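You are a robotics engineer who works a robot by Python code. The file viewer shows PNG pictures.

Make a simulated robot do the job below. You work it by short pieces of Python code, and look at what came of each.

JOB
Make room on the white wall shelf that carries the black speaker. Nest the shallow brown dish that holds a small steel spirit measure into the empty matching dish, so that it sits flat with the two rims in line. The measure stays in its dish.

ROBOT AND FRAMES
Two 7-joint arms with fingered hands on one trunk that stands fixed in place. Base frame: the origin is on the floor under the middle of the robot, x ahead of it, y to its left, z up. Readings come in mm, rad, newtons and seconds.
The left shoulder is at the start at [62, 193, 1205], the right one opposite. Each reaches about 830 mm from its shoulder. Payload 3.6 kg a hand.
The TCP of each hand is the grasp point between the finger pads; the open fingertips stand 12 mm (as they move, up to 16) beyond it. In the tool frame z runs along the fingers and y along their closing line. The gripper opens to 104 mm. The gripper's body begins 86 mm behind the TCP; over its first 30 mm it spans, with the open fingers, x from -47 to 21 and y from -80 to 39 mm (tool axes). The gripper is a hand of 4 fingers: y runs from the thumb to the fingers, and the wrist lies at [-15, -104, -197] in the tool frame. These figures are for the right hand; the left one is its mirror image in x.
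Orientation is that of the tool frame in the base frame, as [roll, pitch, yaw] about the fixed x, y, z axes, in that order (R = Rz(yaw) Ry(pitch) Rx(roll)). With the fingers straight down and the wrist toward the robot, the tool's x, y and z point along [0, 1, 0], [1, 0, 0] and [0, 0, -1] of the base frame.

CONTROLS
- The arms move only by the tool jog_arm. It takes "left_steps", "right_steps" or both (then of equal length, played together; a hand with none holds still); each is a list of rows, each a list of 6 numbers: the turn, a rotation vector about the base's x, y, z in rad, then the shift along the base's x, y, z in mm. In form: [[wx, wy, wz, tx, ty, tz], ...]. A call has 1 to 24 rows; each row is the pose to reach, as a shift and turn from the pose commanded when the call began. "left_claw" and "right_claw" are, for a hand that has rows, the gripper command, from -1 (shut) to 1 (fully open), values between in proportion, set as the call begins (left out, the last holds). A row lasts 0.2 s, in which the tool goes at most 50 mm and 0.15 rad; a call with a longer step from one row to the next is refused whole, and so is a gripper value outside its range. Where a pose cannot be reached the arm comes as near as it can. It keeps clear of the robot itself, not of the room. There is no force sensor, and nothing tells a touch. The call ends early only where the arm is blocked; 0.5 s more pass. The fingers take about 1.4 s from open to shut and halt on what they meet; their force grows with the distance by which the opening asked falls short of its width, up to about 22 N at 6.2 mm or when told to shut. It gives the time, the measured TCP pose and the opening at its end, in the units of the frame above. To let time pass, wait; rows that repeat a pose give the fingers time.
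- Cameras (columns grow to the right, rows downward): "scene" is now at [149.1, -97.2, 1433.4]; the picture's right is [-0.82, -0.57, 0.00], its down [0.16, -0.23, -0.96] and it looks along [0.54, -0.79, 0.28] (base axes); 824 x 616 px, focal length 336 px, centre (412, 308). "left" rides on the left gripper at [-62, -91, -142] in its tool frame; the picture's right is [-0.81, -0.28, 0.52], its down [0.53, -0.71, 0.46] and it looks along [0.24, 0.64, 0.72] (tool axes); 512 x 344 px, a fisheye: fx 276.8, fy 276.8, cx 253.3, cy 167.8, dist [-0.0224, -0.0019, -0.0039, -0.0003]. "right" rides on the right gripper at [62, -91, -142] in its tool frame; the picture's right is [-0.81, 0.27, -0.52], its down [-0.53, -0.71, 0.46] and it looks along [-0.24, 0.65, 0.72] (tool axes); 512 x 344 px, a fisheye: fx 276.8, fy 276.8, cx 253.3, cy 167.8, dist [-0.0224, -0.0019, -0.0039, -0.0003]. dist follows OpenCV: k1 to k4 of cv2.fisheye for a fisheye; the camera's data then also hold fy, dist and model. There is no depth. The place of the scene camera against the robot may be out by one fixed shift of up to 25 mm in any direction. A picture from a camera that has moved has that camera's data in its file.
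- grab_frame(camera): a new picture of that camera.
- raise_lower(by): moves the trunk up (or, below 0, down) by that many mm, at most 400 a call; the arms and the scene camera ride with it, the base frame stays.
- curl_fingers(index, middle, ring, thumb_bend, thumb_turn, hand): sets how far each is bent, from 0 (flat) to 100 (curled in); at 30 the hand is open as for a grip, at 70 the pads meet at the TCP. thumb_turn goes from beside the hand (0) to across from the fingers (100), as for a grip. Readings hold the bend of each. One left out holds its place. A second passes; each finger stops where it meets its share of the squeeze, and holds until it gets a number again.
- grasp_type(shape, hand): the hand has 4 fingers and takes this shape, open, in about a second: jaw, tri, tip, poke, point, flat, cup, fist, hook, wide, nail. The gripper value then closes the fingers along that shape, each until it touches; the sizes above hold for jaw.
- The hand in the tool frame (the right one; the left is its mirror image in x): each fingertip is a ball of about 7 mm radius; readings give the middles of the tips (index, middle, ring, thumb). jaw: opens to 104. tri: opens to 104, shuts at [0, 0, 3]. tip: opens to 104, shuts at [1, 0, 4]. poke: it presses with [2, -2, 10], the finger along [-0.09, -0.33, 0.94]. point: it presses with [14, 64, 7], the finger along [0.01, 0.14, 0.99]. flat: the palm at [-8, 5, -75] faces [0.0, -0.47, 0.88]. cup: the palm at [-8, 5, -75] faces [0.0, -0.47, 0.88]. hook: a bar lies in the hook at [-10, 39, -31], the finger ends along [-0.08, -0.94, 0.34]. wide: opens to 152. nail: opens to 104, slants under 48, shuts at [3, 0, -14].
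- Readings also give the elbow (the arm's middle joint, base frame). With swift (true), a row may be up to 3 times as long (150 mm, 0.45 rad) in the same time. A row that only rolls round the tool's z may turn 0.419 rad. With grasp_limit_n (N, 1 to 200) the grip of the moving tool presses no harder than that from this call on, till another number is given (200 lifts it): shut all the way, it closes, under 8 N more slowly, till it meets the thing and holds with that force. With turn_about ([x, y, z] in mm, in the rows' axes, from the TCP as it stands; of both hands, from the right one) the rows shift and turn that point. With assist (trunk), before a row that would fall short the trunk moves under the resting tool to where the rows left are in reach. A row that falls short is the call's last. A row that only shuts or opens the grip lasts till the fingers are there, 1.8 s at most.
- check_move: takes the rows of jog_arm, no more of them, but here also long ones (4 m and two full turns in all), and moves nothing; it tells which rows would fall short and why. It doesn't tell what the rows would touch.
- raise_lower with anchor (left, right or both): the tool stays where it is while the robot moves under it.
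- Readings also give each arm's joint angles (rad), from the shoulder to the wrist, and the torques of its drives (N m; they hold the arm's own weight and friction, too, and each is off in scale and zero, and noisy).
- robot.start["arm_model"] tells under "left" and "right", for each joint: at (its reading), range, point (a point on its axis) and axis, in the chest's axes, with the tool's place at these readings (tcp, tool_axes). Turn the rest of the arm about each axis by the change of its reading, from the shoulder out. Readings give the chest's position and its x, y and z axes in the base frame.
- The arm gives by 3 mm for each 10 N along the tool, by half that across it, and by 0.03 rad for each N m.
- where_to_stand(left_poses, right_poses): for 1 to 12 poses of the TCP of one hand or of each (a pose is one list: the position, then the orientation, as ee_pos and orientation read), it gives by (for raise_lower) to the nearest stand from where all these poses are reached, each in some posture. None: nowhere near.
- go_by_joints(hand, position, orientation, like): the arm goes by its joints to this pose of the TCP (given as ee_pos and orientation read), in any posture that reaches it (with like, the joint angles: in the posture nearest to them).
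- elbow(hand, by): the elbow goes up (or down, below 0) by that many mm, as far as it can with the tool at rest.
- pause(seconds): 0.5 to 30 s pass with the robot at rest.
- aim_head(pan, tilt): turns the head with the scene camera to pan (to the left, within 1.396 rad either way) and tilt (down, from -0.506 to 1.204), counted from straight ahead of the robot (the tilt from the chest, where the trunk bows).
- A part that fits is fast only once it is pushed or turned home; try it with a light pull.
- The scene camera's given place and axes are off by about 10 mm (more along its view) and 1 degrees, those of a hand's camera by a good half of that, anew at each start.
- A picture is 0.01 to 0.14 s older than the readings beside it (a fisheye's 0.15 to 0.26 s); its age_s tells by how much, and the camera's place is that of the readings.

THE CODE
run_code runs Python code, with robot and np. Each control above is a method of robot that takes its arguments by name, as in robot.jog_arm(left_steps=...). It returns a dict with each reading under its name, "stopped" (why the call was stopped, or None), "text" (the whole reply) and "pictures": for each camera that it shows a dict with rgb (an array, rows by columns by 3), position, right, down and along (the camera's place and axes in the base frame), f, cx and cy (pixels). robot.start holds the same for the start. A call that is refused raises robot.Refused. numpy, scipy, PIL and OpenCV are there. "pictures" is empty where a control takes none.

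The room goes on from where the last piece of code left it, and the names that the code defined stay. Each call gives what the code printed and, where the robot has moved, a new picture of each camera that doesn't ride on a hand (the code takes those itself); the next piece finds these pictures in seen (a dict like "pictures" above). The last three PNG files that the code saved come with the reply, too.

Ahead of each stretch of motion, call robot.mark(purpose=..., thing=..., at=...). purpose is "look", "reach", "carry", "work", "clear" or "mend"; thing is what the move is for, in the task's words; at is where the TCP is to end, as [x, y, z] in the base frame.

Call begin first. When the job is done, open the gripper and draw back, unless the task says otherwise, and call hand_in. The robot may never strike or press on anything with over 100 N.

Request:
begin()

```text
The code runs in /workdir/runs/start0.
t: 0.0
left_ee_pos: [447.3, 193.9, 1475.0]
left_orientation: [3.142, 0.0, 1.573]
left_gripper_width: 103.6
left_shape: jaw
left_bend: [30.0, 30.0, 30.0, 30.0, 97.0]
left_fingertips: [[-6.0, 58.7, 3.1], [10.9, 58.7, 3.8], [28.7, 59.2, 0.4], [0.3, -58.3, 2.5]]
left_joint angles: [2.916, 0.531, -1.328, 1.073, 1.6, -2.011, 0.579]
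left_joint torques: [11.92, -5.64, 3.57, -3.16, -0.31, 0.52, -0.17]
left_elbow: [231.2, 327.4, 1433.0]
right_ee_pos: [363.2, -192.6, 1474.4]
right_orientation: [-3.141, 0.0, 1.57]
right_gripper_width: 103.5
right_shape: jaw
right_bend: [30.0, 30.0, 30.0, 30.0, 97.0]
right_fingertips: [[5.6, 58.0, 3.4], [-10.8, 58.6, 3.3], [-27.6, 59.0, 0.7], [0.7, -59.1, 1.4]]
right_joint angles: [0.286, 2.515, 1.145, 1.339, 2.149, -1.782, 0.639]
right_joint torques: [5.59, 4.38, 3.12, -3.16, -0.36, 0.48, 0.11]
right_elbow: [112.3, -355.6, 1468.5]
trunk travel left (down, up): [-436.0, 100.0]
chest position: [43.8, -0.7, 1214.0]
chest axes: [[0.9074, 0.0, -0.4204], [0.0, 1.0, 0.0], [0.4204, 0.0, 0.9074]]
head pan, tilt: [-0.969, -0.283]
at 0 s; pictures: scene
```

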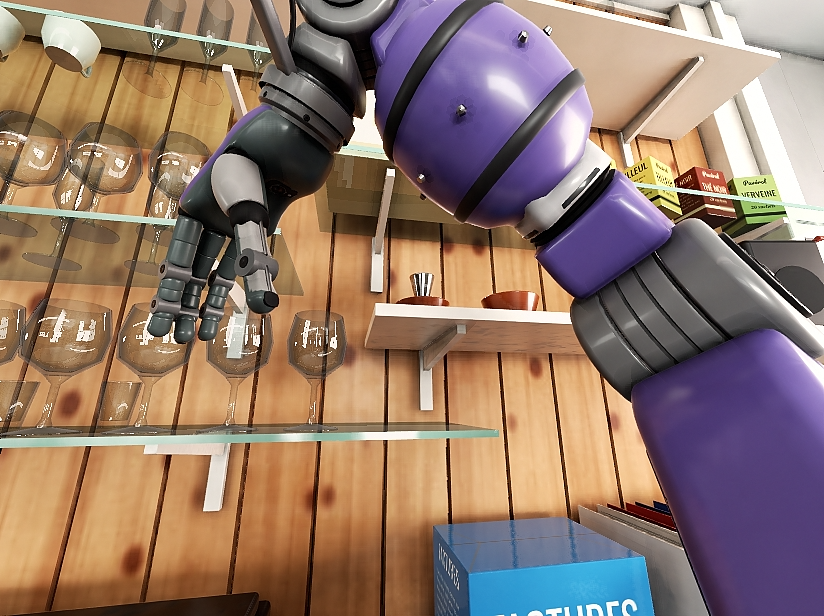

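```python
import numpy as np, cv2, json
from PIL import Image
s=robot.start
for k,v in s.items():
    if k not in('pictures','text'): print(k, v)
def save(p,name,box=None,sc=1):
    im=Image.fromarray(p['rgb'] if isinstance(p,dict) else p)
    if box: im=im.crop(box)
    if sc!=1: im=im.resize((int(im.width*sc),int(im.height*sc)),Image.LANCZOS)
    im.save(name)
P0=s['pictures']['scene']
print({k:v for k,v in P0.items() if k!='rgb'})
save(P0,'a.png',(350,230,610,380),4)
r=robot.grab_frame(camera='right'); R0=r['pictures']['right']; save(R0,'b.png',sc=2)
print({k:v for k,v in R0.items() if k!='rgb'})
r=robot.grab_frame(camera='left'); L0=r['pictures']['left']; save(L0,'c.png',sc=2)
```

```text
stopped None
t 0.0
left_ee_pos [447.3, 193.9, 1475.0]
left_orientation [3.142, 0.0, 1.573]
left_gripper_width 103.6
left_shape jaw
left_bend [30.0, 30.0, 30.0, 30.0, 97.0]
left_fingertips [[-6.0, 58.7, 3.1], [10.9, 58.7, 3.8], [28.7, 59.2, 0.4], [0.3, -58.3, 2.5]]
left_joint angles [2.916, 0.531, -1.328, 1.073, 1.6, -2.011, 0.579]
left_joint torques [11.92, -5.64, 3.57, -3.16, -0.31, 0.52, -0.17]
left_elbow [231.2, 327.4, 1433.0]
right_ee_pos [363.2, -192.6, 1474.4]
right_orientation [-3.141, 0.0, 1.57]
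right_gripper_width 103.5
right_shape jaw
right_bend [30.0, 30.0, 30.0, 30.0, 97.0]
right_fingertips [[5.6, 58.0, 3.4], [-10.8, 58.6, 3.3], [-27.6, 59.0, 0.7], [0.7, -59.1, 1.4]]
right_joint angles [0.286, 2.515, 1.145, 1.339, 2.149, -1.782, 0.639]
right_joint torques [5.59, 4.38, 3.12, -3.16, -0.36, 0.48, 0.11]
right_elbow [112.3, -355.6, 1468.5]
trunk travel left (down, up) [-436.0, 100.0]
chest position [43.8, -0.7, 1214.0]
chest axes [[0.9074, 0.0, -0.4204], [0.0, 1.0, 0.0], [0.4204, 0.0, 0.9074]]
head pan, tilt [-0.969, -0.283]
arm_model {'left': {'at': [2.91575, 0.53023, -1.3275, 1.07355, 1.60029, -2.0101, 0.57997], 'range': [[-1.15192, 2.96706], [-0.40143, 2.56563], [-2.56563, 2.56563], [0.03491, 2.51327], [-2.86234, 2.86234], [-2.00713, 2.00713], [-3.00197, 3.00197]], 'point': [[20.0, 124.6, 0.0], [20.0, 192.6, 0.0], [38.1, 239.9, 78.7], [76.6, 326.0, 277.8], [81.7, 305.0, 372.1], [78.2, 208.1, 542.2], [126.7, 208.1, 516.3]], 'axis': [[0.0, -1.0, 0.0], [-0.9746, 0.0, 0.2239], [-0.1932, -0.5057, -0.8408], [0.9732, -0.2079, -0.0986], [0.0177, 0.4947, -0.8689], [-0.2579, -0.8374, -0.482], [-0.8818, 0.0002, 0.4716]], 'slides': [False, False, False, False, False, False, False], 'tcp': [255.9, 193.0, 407.2], 'tool_axes': [[-0.0006, 1.0, -0.0016], [0.9073, 0.0012, 0.4204], [0.4204, -0.0012, -0.9073]]}, 'right': {'at': [0.28693, 2.51537, 1.14511, 1.33832, 2.1492, -1.78128, 0.63914], 'range': [[-1.15192, 2.96706], [-0.40143, 2.56563], [-2.56563, 2.56563], [0.03491, 2.51327], [-2.86234, 2.86234], [-2.00713, 2.00713], [-3.00197, 3.00197]], 'point': [[20.0, -124.6, 0.0], [20.0, -192.6, 0.0], [-1.5, -247.5, 72.7], [-44.4, -354.0, 260.8], [-35.5, -321.8, 351.5], [0.9, -207.6, 506.4], [49.4, -207.6, 480.5]], 'axis': [[0.0, -1.0, 0.0], [-0.9591, 0.0, -0.283], [-0.2293, -0.5861,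 0.7771], [-0.942, 0.3346, -0.0256], [0.1856, 0.583, 0.791], [0.2808, -0.8028, 0.5259], [0.8821, -0.0001, -0.4711]], 'slides': [False, False, False, False, False, False, False], 'tcp': [178.7, -192.6, 371.4], 'tool_axes': [[0.0002, 1.0, 0.0003], [0.9071, -0.0003, 0.4209], [0.4209, 0.0001, -0.9071]]}}
{'position': array([ 149.1,  -97.2, 1433.4]), 'right': array([-0.824 , -0.5665,  0.    ]), 'down': array([ 0.1579, -0.2296, -0.9604]), 'along': array([ 0.5441, -0.7914,  0.2787]), 'f': 336.4, 'cx': 412.0, 'cy': 308.0, 'age_s': 0.034}
{'position': array([ 270.7, -130.9, 1616.8]), 'right': array([ 0.275 , -0.8109,  0.5166]), 'down': array([-0.7122, -0.5328, -0.4572]), 'along': array([ 0.6459, -0.2423, -0.7239]), 'f': 276.8, 'cx': 253.3, 'cy': 167.8, 'fy': 276.8, 'dist': array([-0.0224, -0.0019, -0.0039, -0.0003]), 'model': 'fisheye', 'age_s': 0.17}
at 0 s; pictures: a.png, b.png, c.png
```

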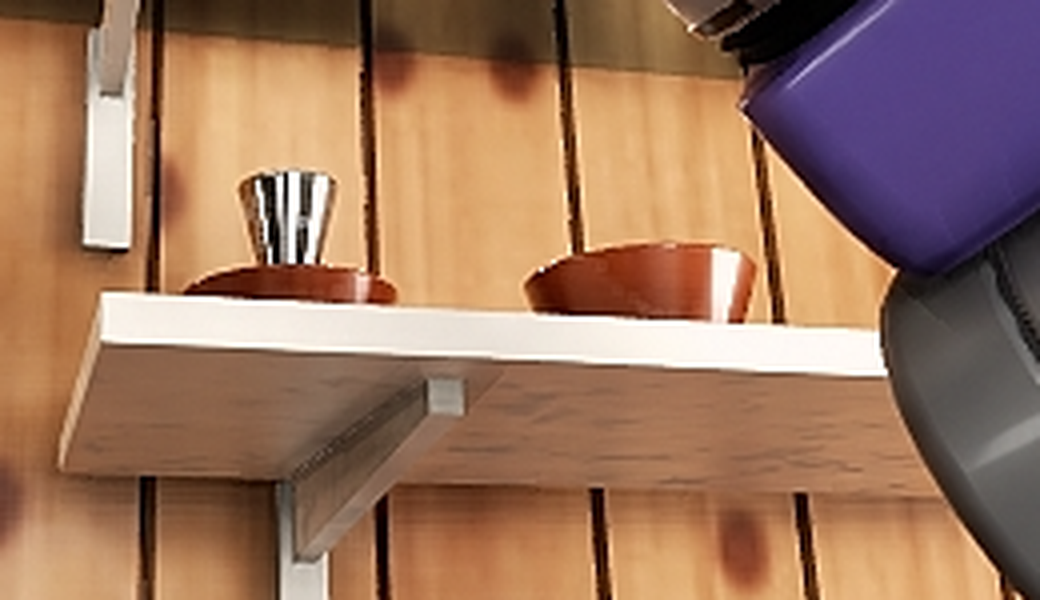

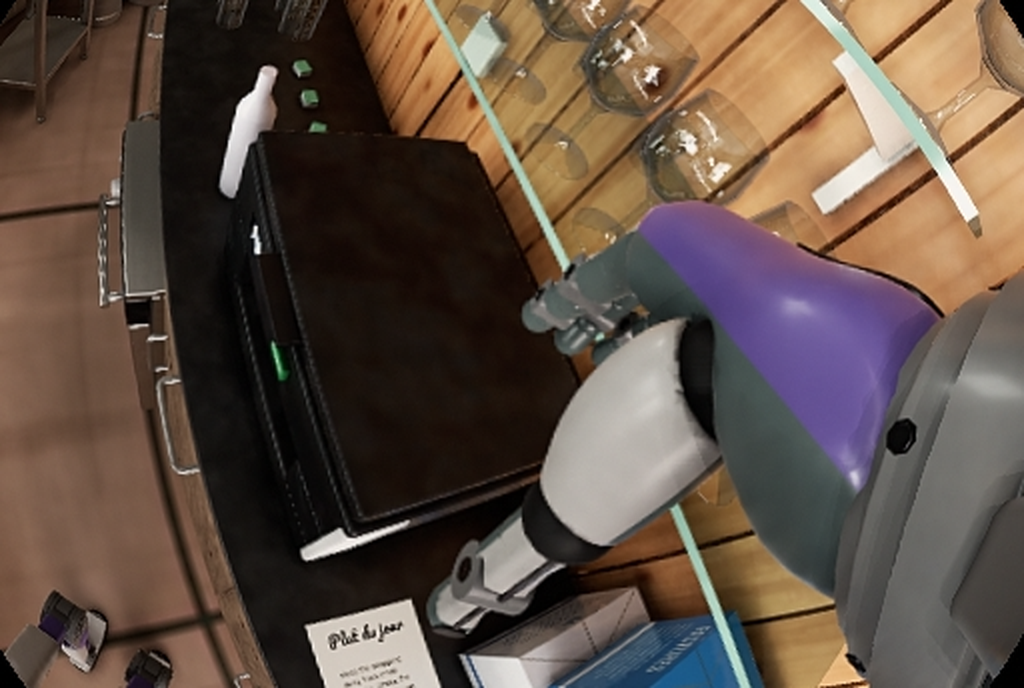

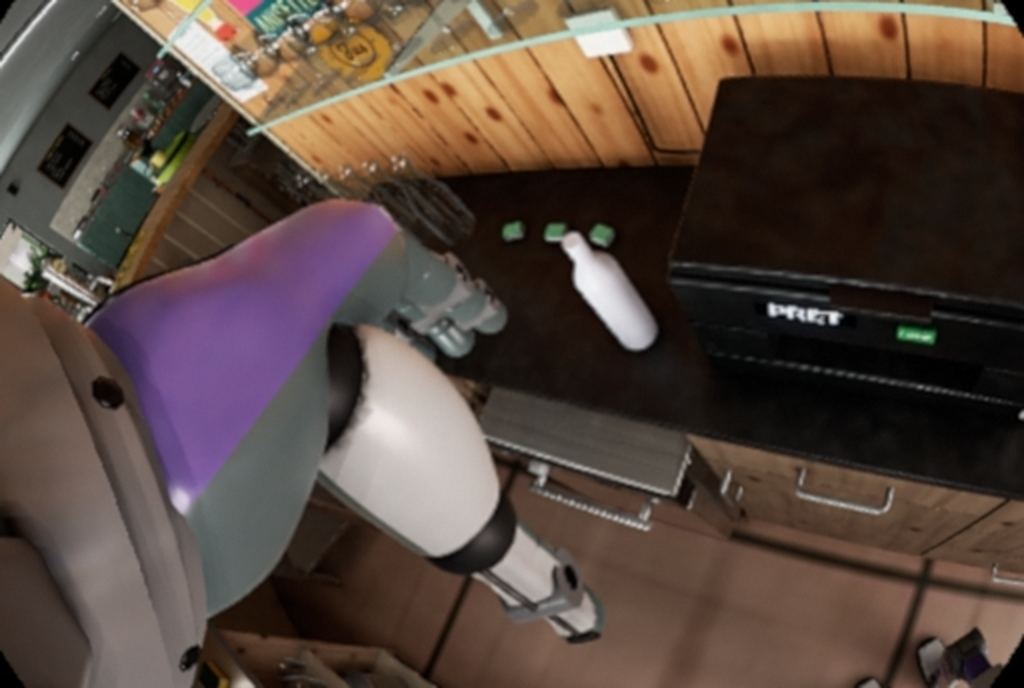

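```python
from scipy.spatial.transform import Rotation as Rot
np.set_printoptions(precision=3,suppress=True,linewidth=150)
def ray(p,u,v):
    if p.get('model')=='fisheye':
        K=np.array([[p['f'],0,p['cx']],[0,p['fy'],p['cy']],[0,0,1.]])
        x=(u-p['cx'])/p['f'];y=(v-p['cy'])/p['fy'];td=np.hypot(x,y);th=td;k=p['dist']
        for _ in range(20): th=td/(1+k[0]*th**2+k[1]*th**4+k[2]*th**6+k[3]*th**8)
        d=np.array([x/td*np.sin(th),y/td*np.sin(th),np.cos(th)])
    else: d=np.array([(u-p['cx'])/p['f'],(v-p['cy'])/p['f'],1.])
    d=d[0]*np.array(p['right'])+d[1]*np.array(p['down'])+d[2]*np.array(p['along'])
    return d/np.linalg.norm(d)
def proj(p,X):
    X=np.atleast_2d(X)-p['position'];c=np.stack([X@p['right'],X@p['down'],X@p['along']],1)
    if p.get('model')=='fisheye':
        r=np.hypot(c[:,0],c[:,1]);th=np.arctan2(r,c[:,2]);k=p['dist']
        td=th*(1+k[0]*th**2+k[1]*th**4+k[2]*th**6+k[3]*th**8)
        return np.stack([p['cx']+p['f']*td*c[:,0]/r,p['cy']+p['fy']*td*c[:,1]/r],1)
    return np.stack([p['cx']+p['f']*c[:,0]/c[:,2],p['cy']+p['f']*c[:,1]/c[:,2]],1)
def tri(obs):
    A=np.zeros((3,3));b=np.zeros(3)
    for p,u,v in obs:
        d=ray(p,u,v);M=np.eye(3)-np.outer(d,d);A+=M;b+=M@p['position']
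    X=np.linalg.solve(A,b)
    return X,[float(np.round(np.linalg.norm(np.cross(X-p['position'],ray(p,u,v))),1)) for p,u,v in obs]
def onz(p,u,v,z):
    d=ray(p,u,v);return p['position']+d*(z-p['position'][2])/d[2]
def hdir(p,a,b):
    n=np.cross(ray(p,*a),ray(p,*b));d=np.cross(n,[0,0,1]);return d/np.linalg.norm(d)
print(hdir(P0,(375.5,303),(570,312)),hdir(P0,(0,437),(498,431)),hdir(P0,(0,204),(175,221)),hdir(P0,(366,347),(580,354)),hdir(P0,(620,178),(824,207)), hdir(P0,(560,0),(780,54)))
save(P0,'a.png',sc=2)
save(P0,'b.png',(0,380,520,616),3)
save(R0,'c.png',(200,0,512,344),4)
```

```text
[-0.724 -0.69   0.   ] [ 0.724  0.689 -0.   ] [-0.69  -0.724  0.   ] [-0.697 -0.718  0.   ] [-0.701 -0.713  0.   ] [-0.701 -0.713  0.   ]
at 0 s; pictures: a.png, b.png, c.png
```

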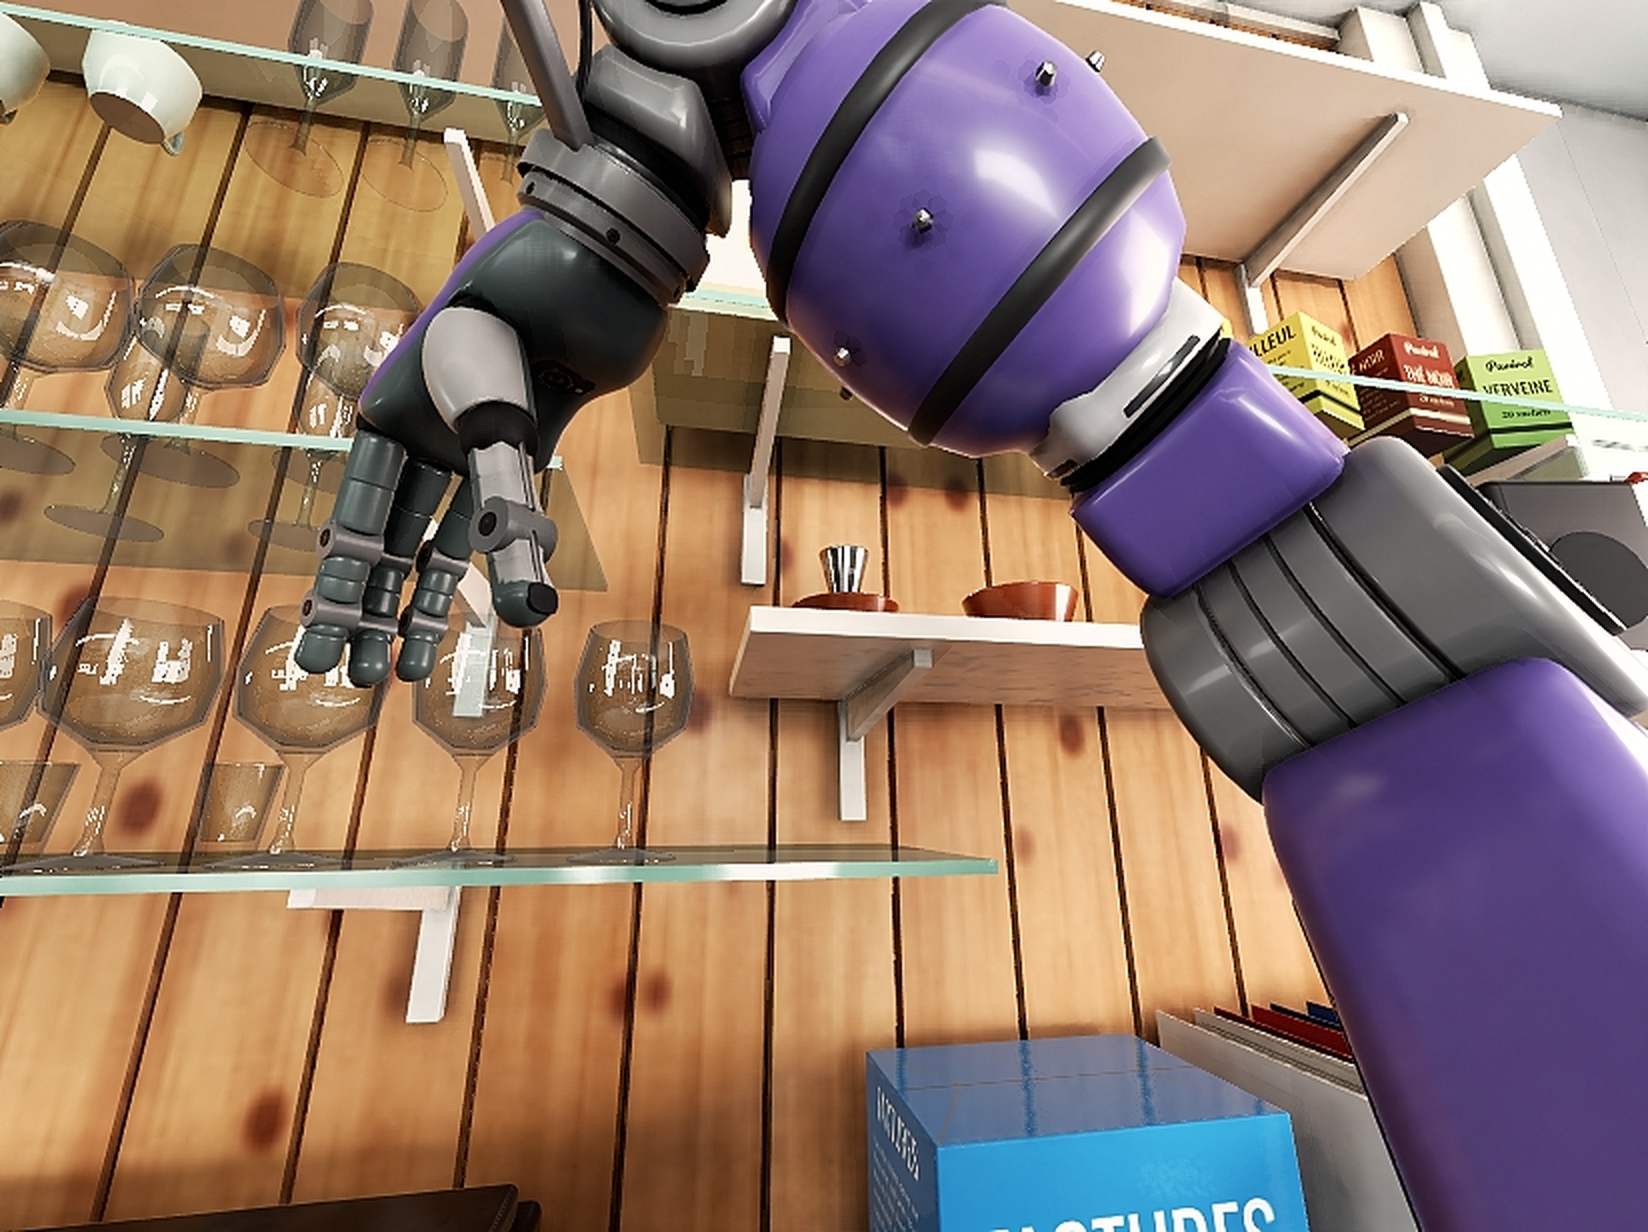

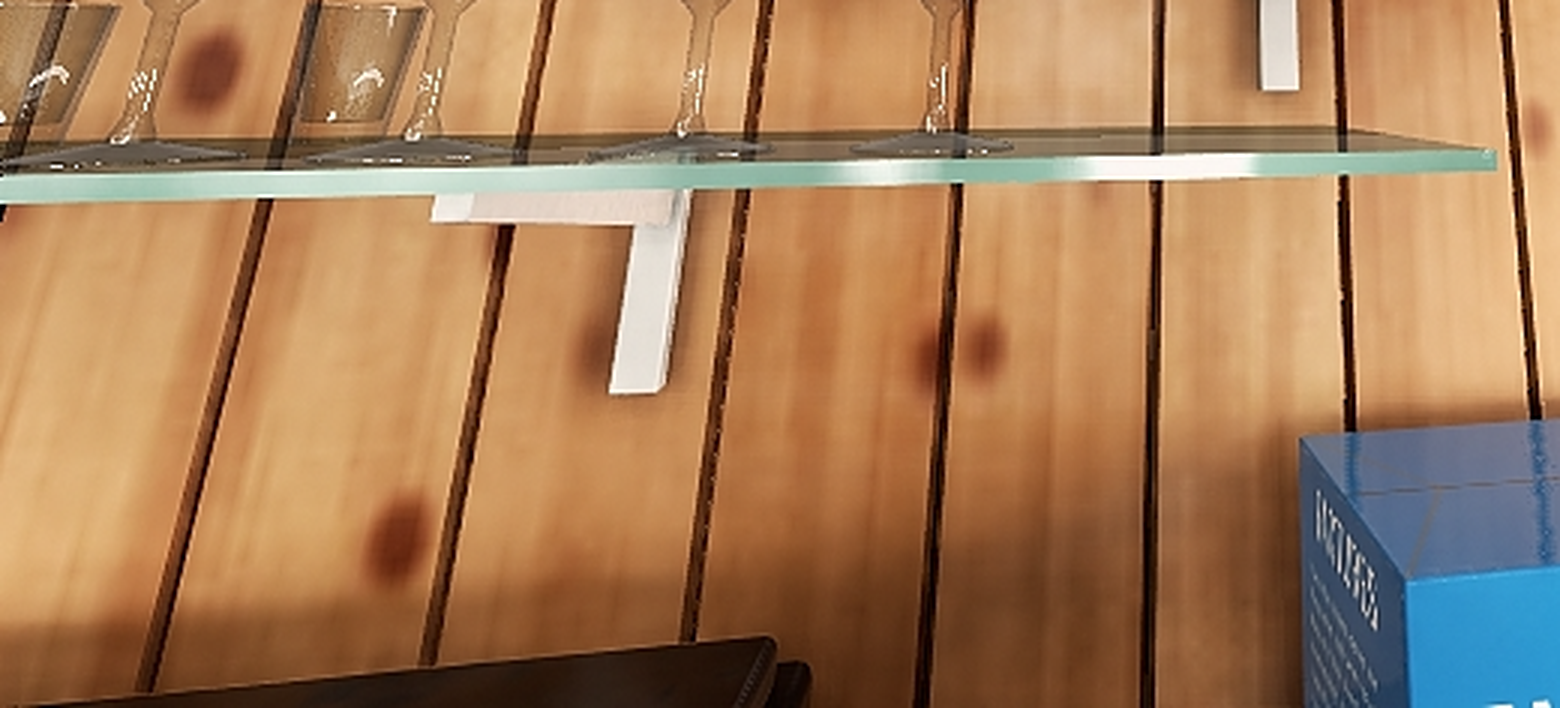

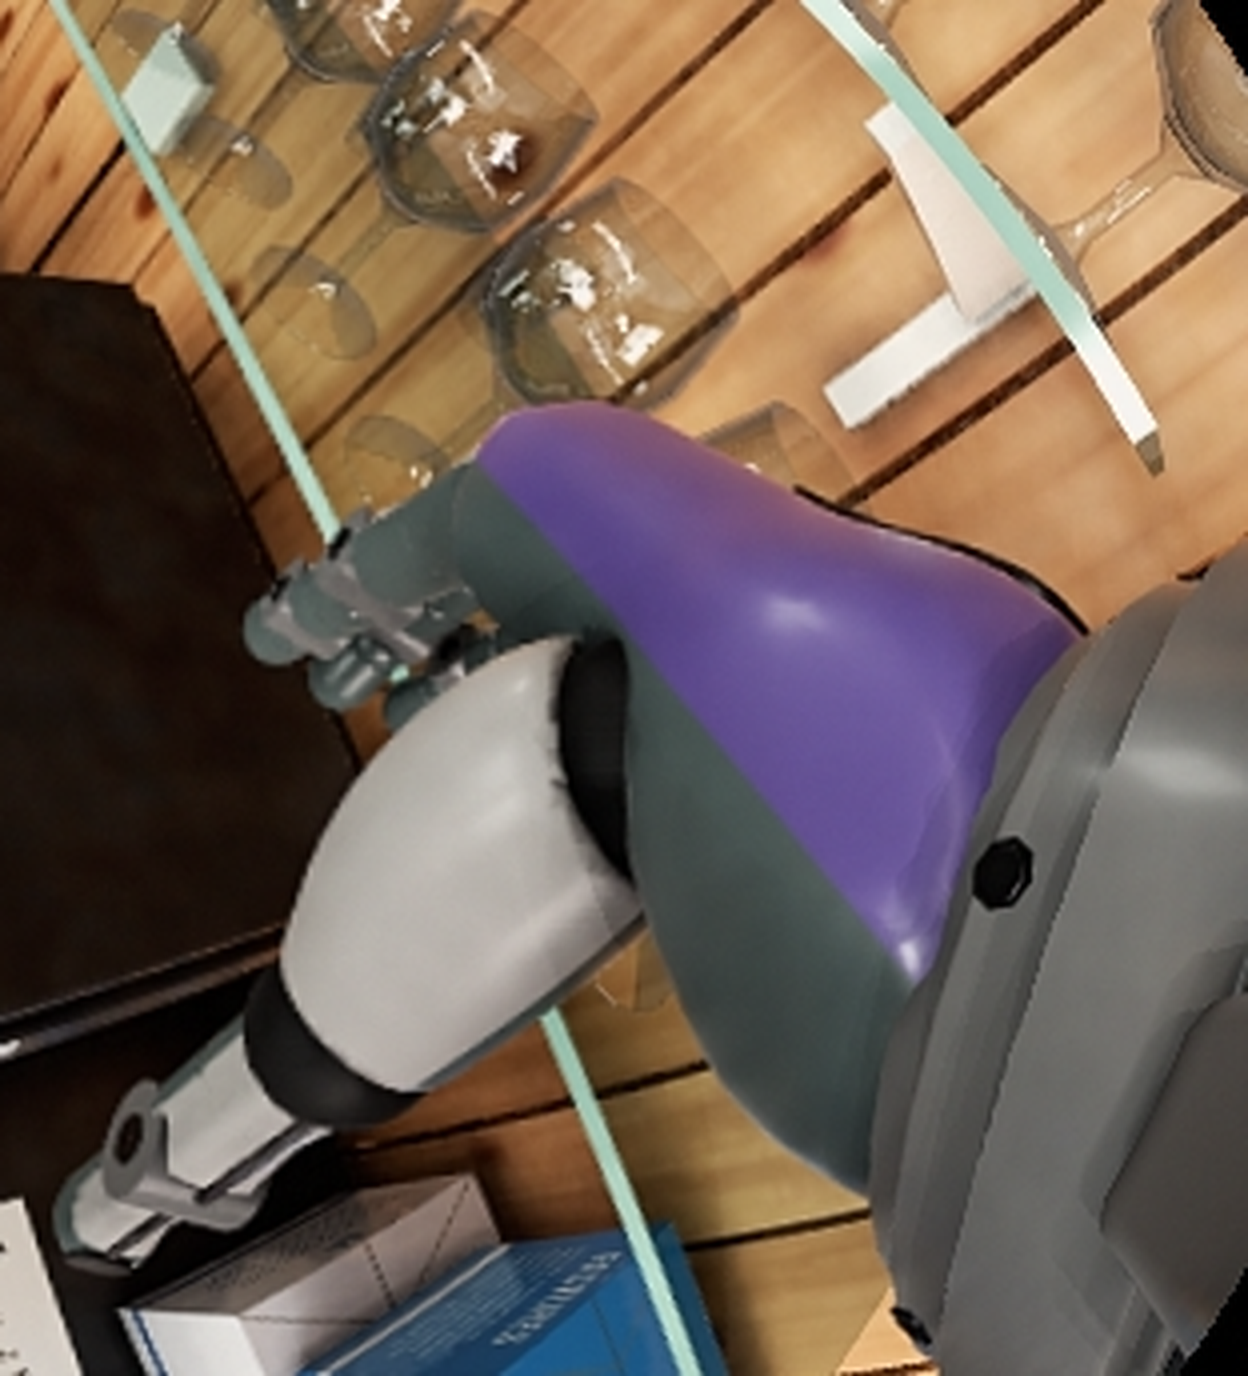

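```python
n=np.array([0.712,-0.702,0]);n/=np.linalg.norm(n); a=np.array([n[1],-n[0],0]) # a: along wall to the right
def W(X): X=np.array(X); return np.array([X@a,X@n,X[...,2]]).T
def B(w): return w[0]*a+w[1]*n+np.array([0,0,w[2]])
print(a,n)
for nm,o in dict(gl2corner=[(P0,280.5,231),(R0,487.5,110)],gl2back=[(P0,304,295),(R0,489.5,118)],brk=[(P0,233.5,357),(R0,409.5,102)],box=[(P0,433.5,526),(R0,367,306)]).items():
    X,e=tri(o);print(nm,X,W(X),e)
print('cam',W(P0['position']),'shoulder',W([62,-193,1205]),'tcp',W(s['right_ee_pos']),'elbow',W(s['right_elbow']), 'left',W(s['left_ee_pos']))
def onn(p,u,v,D):
    d=ray(p,u,v);return p['position']+d*(D-p['position']@n)/(d@n)
```

```text
[-0.702 -0.712  0.   ] [ 0.712 -0.702  0.   ]
gl2corner [ 456.819 -292.584 1620.52 ] [-112.381  530.716 1620.52 ] [3.3, 3.3]
gl2back [ 620.3   -454.007 1620.939] [-112.212  760.462 1620.939] [3.6, 3.6]
brk [ 692.582 -385.043 1509.506] [-212.068  763.515 1509.506] [3.8, 3.8]
box [ 441.892 -581.28  1263.886] [ 103.676  722.777 1263.886] [1.5, 1.5]
cam [ -35.466  174.416 1433.4  ] shoulder [  93.904  179.653 1205.   ] tcp [-117.85   393.853 1474.4  ] elbow [ 174.375  329.63  1468.5  ] left [-452.118  182.383 1475.   ]
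at 0 s; pictures: none, as the robot has not moved
```

```python
D=762
X=onn(P0,365,347.3,D);print('white back-left bottom',W(X));zb=X[2]
F=onz(P0,375.3,316,zb);print('front-left bottom',W(F));Df=F@n
T=onn(P0,375.7,303.3,Df);print('front-left top',W(T))
X=onn(P0,320,231,D);print('upper glass back-left',W(X));zg=X[2]
print('upper glass front',W(onz(P0,360,151,zg)),W(onz(P0,660,186,zg)))
print('upper bracket bottom',W(onn(P0,376.5,291.5,D)),'top',W(onn(P0,378,238,D)),'tip',W(onz(P0,390,170,zg-5)))
print('low glass',W(onn(P0,448,423,D)), W(onn(P0,498,431,530)))
for Dd in (600,620,640,660,680,700):
    print(Dd,'dish1',W(onn(P0,396,303,Dd)),W(onn(P0,449.3,303,Dd)),'jig',W(onn(P0,409.5,275,Dd)),W(onn(P0,434,275,Dd)))
    print(Dd,'dish2',W(onn(P0,481,300,Dd)),W(onn(P0,539,295,Dd)))
```

```text
white back-left bottom [  -5.835  762.    1531.091]
front-left bottom [  -6.575  544.855 1531.091]
front-left top [  -6.573  544.855 1546.161]
upper glass back-left [ -97.901  762.    1747.653]
upper glass front [ -33.221  539.536 1747.653] [ 408.767  527.504 1747.653]
upper bracket bottom [  11.151  762.    1634.998] top [  10.844  762.    1744.018] tip [   8.545  562.056 1742.653]
low glass [ 140.634  762.    1404.716] [ 126.03   530.    1407.501]
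600 dish1 [  24.715  600.    1564.924] [  98.8    600.    1569.215] jig [  42.95  600.   1606.35] [  77.816  600.    1608.984]
600 dish2 [ 145.468  600.    1576.339] [ 236.452  600.    1589.478]
620 dish1 [  27.544  620.    1571.105] [ 105.11   620.    1575.597] jig [  46.635  620.    1614.477] [  83.14   620.    1617.235]
620 dish2 [ 153.971  620.    1583.056] [ 249.23   620.    1596.813]
640 dish1 [  30.372  640.    1577.286] [ 111.42  640.   1581.98] jig [  50.32   640.    1622.605] [  88.463  640.    1625.487]
640 dish2 [ 162.474  640.    1589.773] [ 262.009  640.    1604.148]
660 dish1 [  33.2    660.    1583.467] [ 117.729  660.    1588.362] jig [  54.005  660.    1630.733] [  93.787  660.    1633.738]
660 dish2 [ 170.977  660.    1596.491] [ 274.787  660.    1611.482]
680 dish1 [  36.028  680.    1589.648] [ 124.039  680.    1594.745] jig [  57.69  680.   1638.86] [  99.11  680.   1641.99]
680 dish2 [ 179.48   680.    1603.208] [ 287.566  680.    1618.817]
700 dish1 [  38.856  700.    1595.829] [ 130.349  700.    1601.127] jig [  61.376  700.    1646.988] [ 104.434  700.    1650.241]
700 dish2 [ 187.982  700.    1609.925] [ 300.344  700.    1626.152]
at 0 s; pictures: none, as the robot has not moved
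```

```python
up=np.array([0,0,1.])
def Rtool(head,phi,roll=0):
    # head: heading of the fingers, deg to the left of the wall normal; phi: pitch down; roll: fingers' side raised
    h=np.radians(head);p=np.radians(phi)
    f=np.cos(h)*n-np.sin(h)*a; y=np.cos(h)*a+np.sin(h)*n
    z=np.cos(p)*f-np.sin(p)*up; x=np.cross(y,z)
    R=np.stack([x,y,z],1)
    return Rot.from_rotvec(-f*np.radians(roll)).as_matrix()@R
def rpy(R): return Rot.from_matrix(R).as_euler('xyz')
def Rof(o): return Rot.from_euler('xyz',o).as_matrix()
def pose(w,R): return [float(v) for v in list(B(w))+list(rpy(R))]
cur=s
for head in (-20,0,20,40,60):
  for phi in (20,35,45):
    R=Rtool(head,phi)
    ps=[pose([70,660,1575],R),pose([70,660,1615],R),pose([180,600,1585],R)]
    r=robot.where_to_stand(right_poses=ps)
    print(head,phi,r['text'][:200].replace('\n',' | '),'wrist',W(B([70,660,1575])+R@[-15,-104,-197]),'cam',W(B([70,660,1575])+R@[62,-91,-142]))
```

```text
-20 20 by: 100.0 wrist [ -92.797  516.794 1628.283] cam [ -53.897  585.661 1681.828]
-20 35 by: None wrist [ -85.863  535.844 1675.707] cam [ -43.133  615.236 1707.235]
-20 45 by: None wrist [ -78.999  554.704 1703.693] cam [ -34.86   637.967 1719.25 ]
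0 20 by: 100.0 wrist [ -34.     469.75  1628.283] cam [ -21.     547.769 1681.828]
0 35 by: 100.0 wrist [ -34.     490.023 1675.707] cam [ -21.     579.242 1707.235]
0 45 by: None wrist [ -34.     510.093 1703.693] cam [ -21.     603.431 1719.25 ]
20 20 by: 100.0 wrist [  37.341  445.654 1628.283] cam [  22.873  523.413 1681.828]
20 35 by: 100.0 wrist [  30.407  464.704 1675.707] cam [  12.109  552.989 1707.235]
20 45 by: 100.0 wrist [  23.543  483.564 1703.693] cam [   3.836  575.719 1719.25 ]
40 20 by: 100.0 wrist [ 112.622  447.41  1628.283] cam [  72.431  515.532 1681.828]
40 35 by: 100.0 wrist [  99.59   462.94  1675.707] cam [  52.2    539.642 1707.235]
40 45 by: 100.0 wrist [  86.69   478.315 1703.693] cam [  36.652  558.172 1719.25 ]
60 20 by: 100.0 wrist [ 182.761  474.808 1628.283] cam [ 121.695  525.076 1681.828]
60 35 by: 100.0 wrist [ 165.204  484.945 1675.707] cam [  94.438  540.813 1707.235]
60 45 by: 100.0 wrist [ 147.823  494.98  1703.693] cam [  73.49   552.907 1719.25 ]
at 0 s; pictures: scene
```

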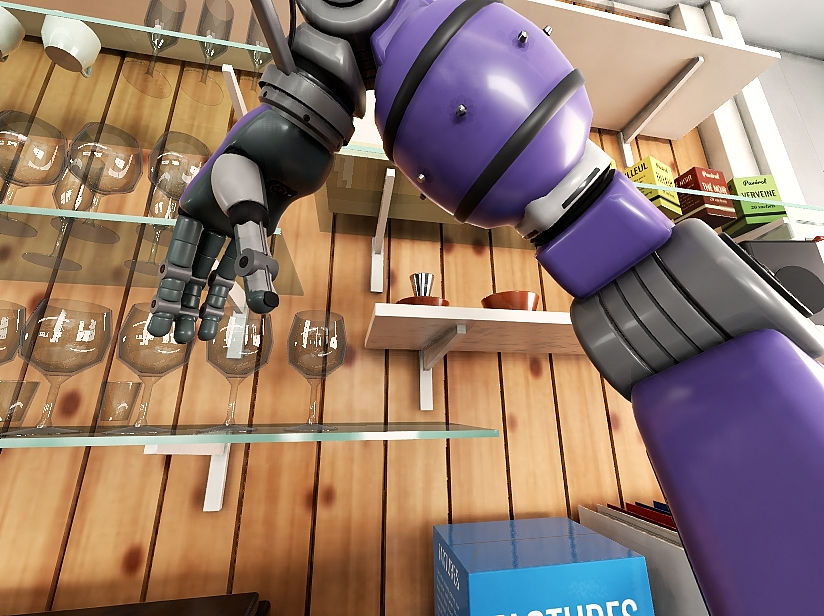

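```python
P0b=seen['scene']
robot.mark(purpose='reach',thing='brown dish with the spirit measure',at=[363,-193,1574])
cur=robot.raise_lower(by=100)
print(cur['text'])
P1=robot.grab_frame(camera='scene')['pictures']['scene']
print({k:v for k,v in P1.items() if k!='rgb'})
R1=robot.grab_frame(camera='right')['pictures']['right']
save(R1,'b.png',sc=2)
c=proj(P1,B([140,640,1580]))[0];print(c)
save(P1,'a.png',(int(c[0])-120,int(c[1])-70,int(c[0])+120,int(c[1])+60),6)
```

```text
t: 1.8
left_ee_pos: [451.4, 193.4, 1572.3]
left_orientation: [-3.134, 0.003, 1.571]
left_gripper_width: 103.6
left_shape: jaw
left_bend: [30.0, 30.0, 30.0, 30.0, 97.0]
left_fingertips: [[-6.0, 58.7, 3.1], [10.9, 58.7, 3.8], [28.7, 59.2, 0.4], [0.3, -58.3, 2.5]]
left_joint angles: [2.449, 0.394, -1.126, 0.838, 1.312, -2.005, 0.414]
left_joint torques: [14.82, -5.03, 3.06, -0.71, -0.26, 0.5, -0.14]
left_elbow: [208.1, 284.9, 1526.0]
right_ee_pos: [366.0, -193.1, 1572.1]
right_orientation: [-3.138, -0.004, 1.573]
right_gripper_width: 103.8
right_shape: jaw
right_bend: [30.0, 30.0, 30.0, 30.0, 97.0]
right_fingertips: [[5.6, 58.0, 3.4], [-10.8, 58.6, 3.3], [-27.6, 59.0, 0.7], [0.7, -59.1, 1.4]]
right_joint angles: [-0.183, 2.56, 1.183, 1.22, 2.061, -1.73, 0.578]
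right_joint torques: [8.26, 4.5, 3.89, -3.01, -0.22, 0.39, 0.08]
right_elbow: [95.5, -339.9, 1573.4]
trunk travel left (down, up): [-536.0, 0.0]
chest position: [-15.9, 0.0, 1316.7]
chest axes: [[0.9928, 0.0, -0.1194], [0.0, 1.0, 0.0], [0.1194, 0.0, 0.9928]]
head pan, tilt: [-0.969, -0.283]
{'position': array([  69.9,  -97.2, 1544.3]), 'right': array([-0.824, -0.567,  0.001]), 'down': array([ 0.157, -0.23 , -0.961]), 'along': array([ 0.544, -0.791,  0.278]), 'f': 336.4, 'cx': 412.0, 'cy': 308.0, 'age_s': 0.045}
[424.237 381.436]
at 2 s; pictures: scene, b.png, a.png
```

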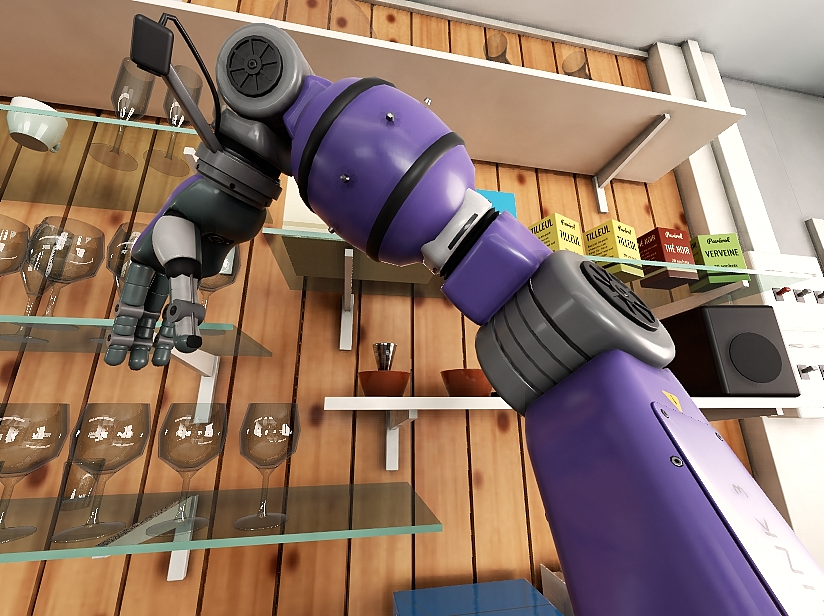

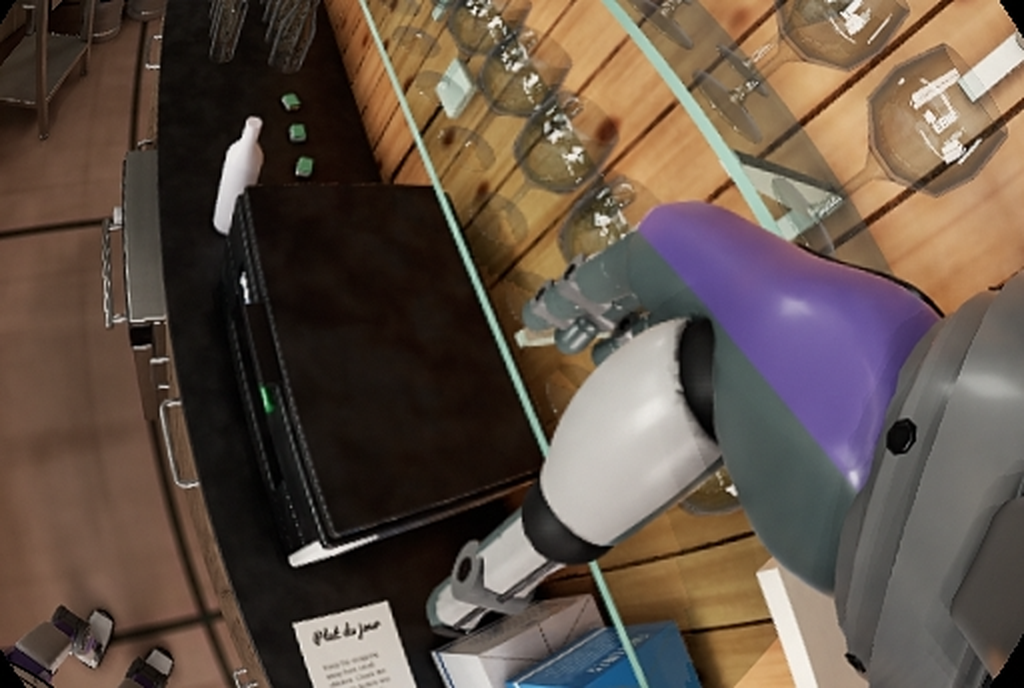

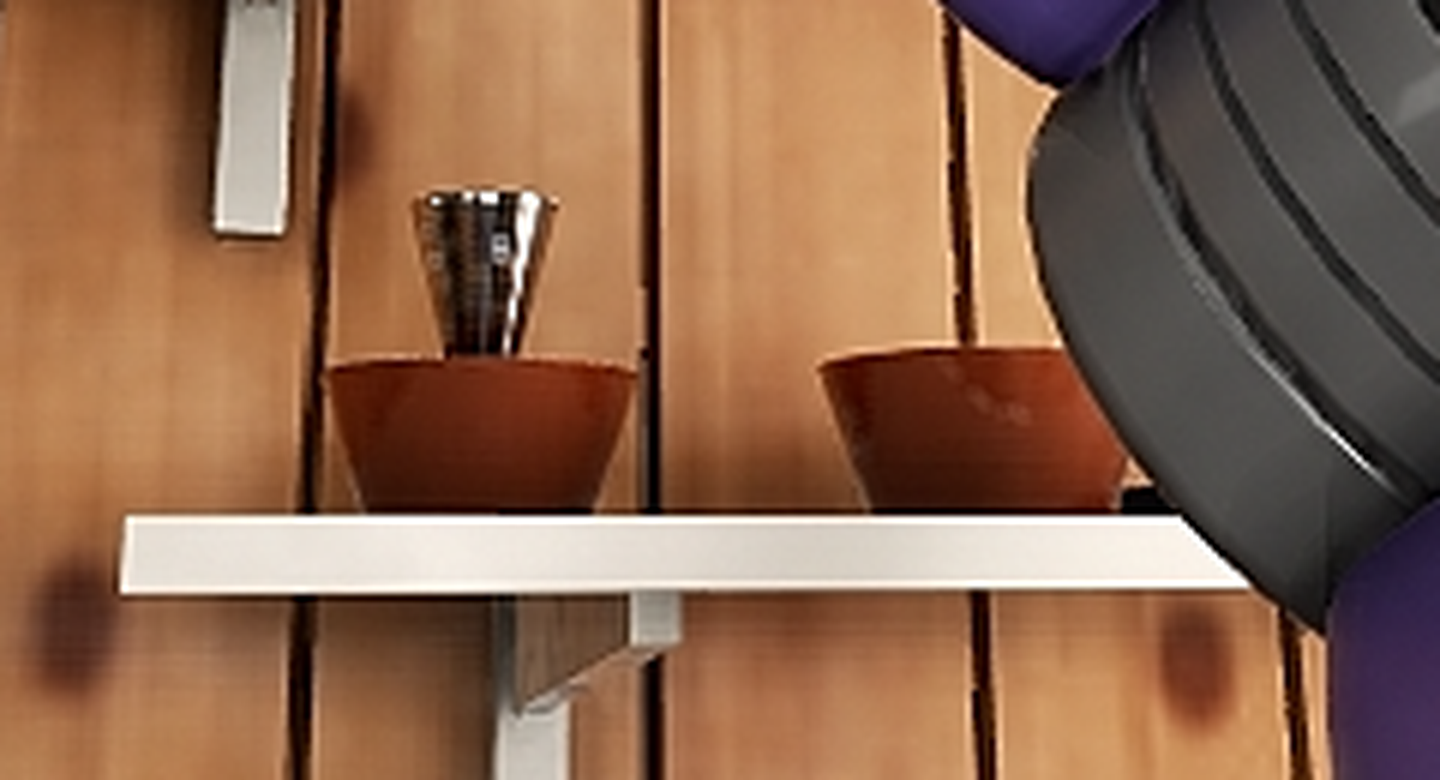

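```python
def c1(u,v): return (P1,304+u/6-0.5,311+v/6-0.5)
def c0(u,v): return (P0,350+u/4-0.5,230+v/4-0.5)
for nm,o in dict(shelfTL=[c0(102,293),c1(126,517)],shelfBL=[c0(101,343),c1(121,594)],brkbot=[c0(105,247),c1(250,236)],jigL=[c0(237,182),c1(413,201)],jigR=[c0(337,180),c1(559,201)],
   d1R=[c0(398,291),c1(640,372)],d2L=[c0(524,282),c1(818,367)],brk2=[c0(446,415),c1(655,644)]).items():
    X,e=tri(o);print(nm,W(X),e)
print('glass corner',W(onz(P1,263,230,1745)), W(onz(P1,700,268,1745)),W(onz(P1,287,277,1745)))
save(P1,'a.png',(100,0,420,380),4)
save(P1,'b.png',(240,160,560,440),4)
```

```text
shelfTL [  -5.414  570.647 1554.655] [0.0, 0.0]
shelfBL [  -5.267  571.507 1539.066] [0.1, 0.1]
brkbot [  14.519  814.708 1653.179] [0.8, 0.8]
jigL [  61.178  701.908 1647.3  ] [0.8, 0.8]
jigR [ 102.3   690.45 1646.78] [0.9, 0.9]
d1R [ 125.953  686.409 1597.881] [0.4, 0.4]
d2L [ 172.267  664.82  1598.007] [0.1, 0.1]
brk2 [ 114.054  600.637 1527.508] [0.1, 0.1]
glass corner [ -86.653  504.89  1745.   ] [ 538.81   500.622 1745.   ] [ -83.272  660.195 1745.   ]
at 2 s; pictures: a.png, b.png
```

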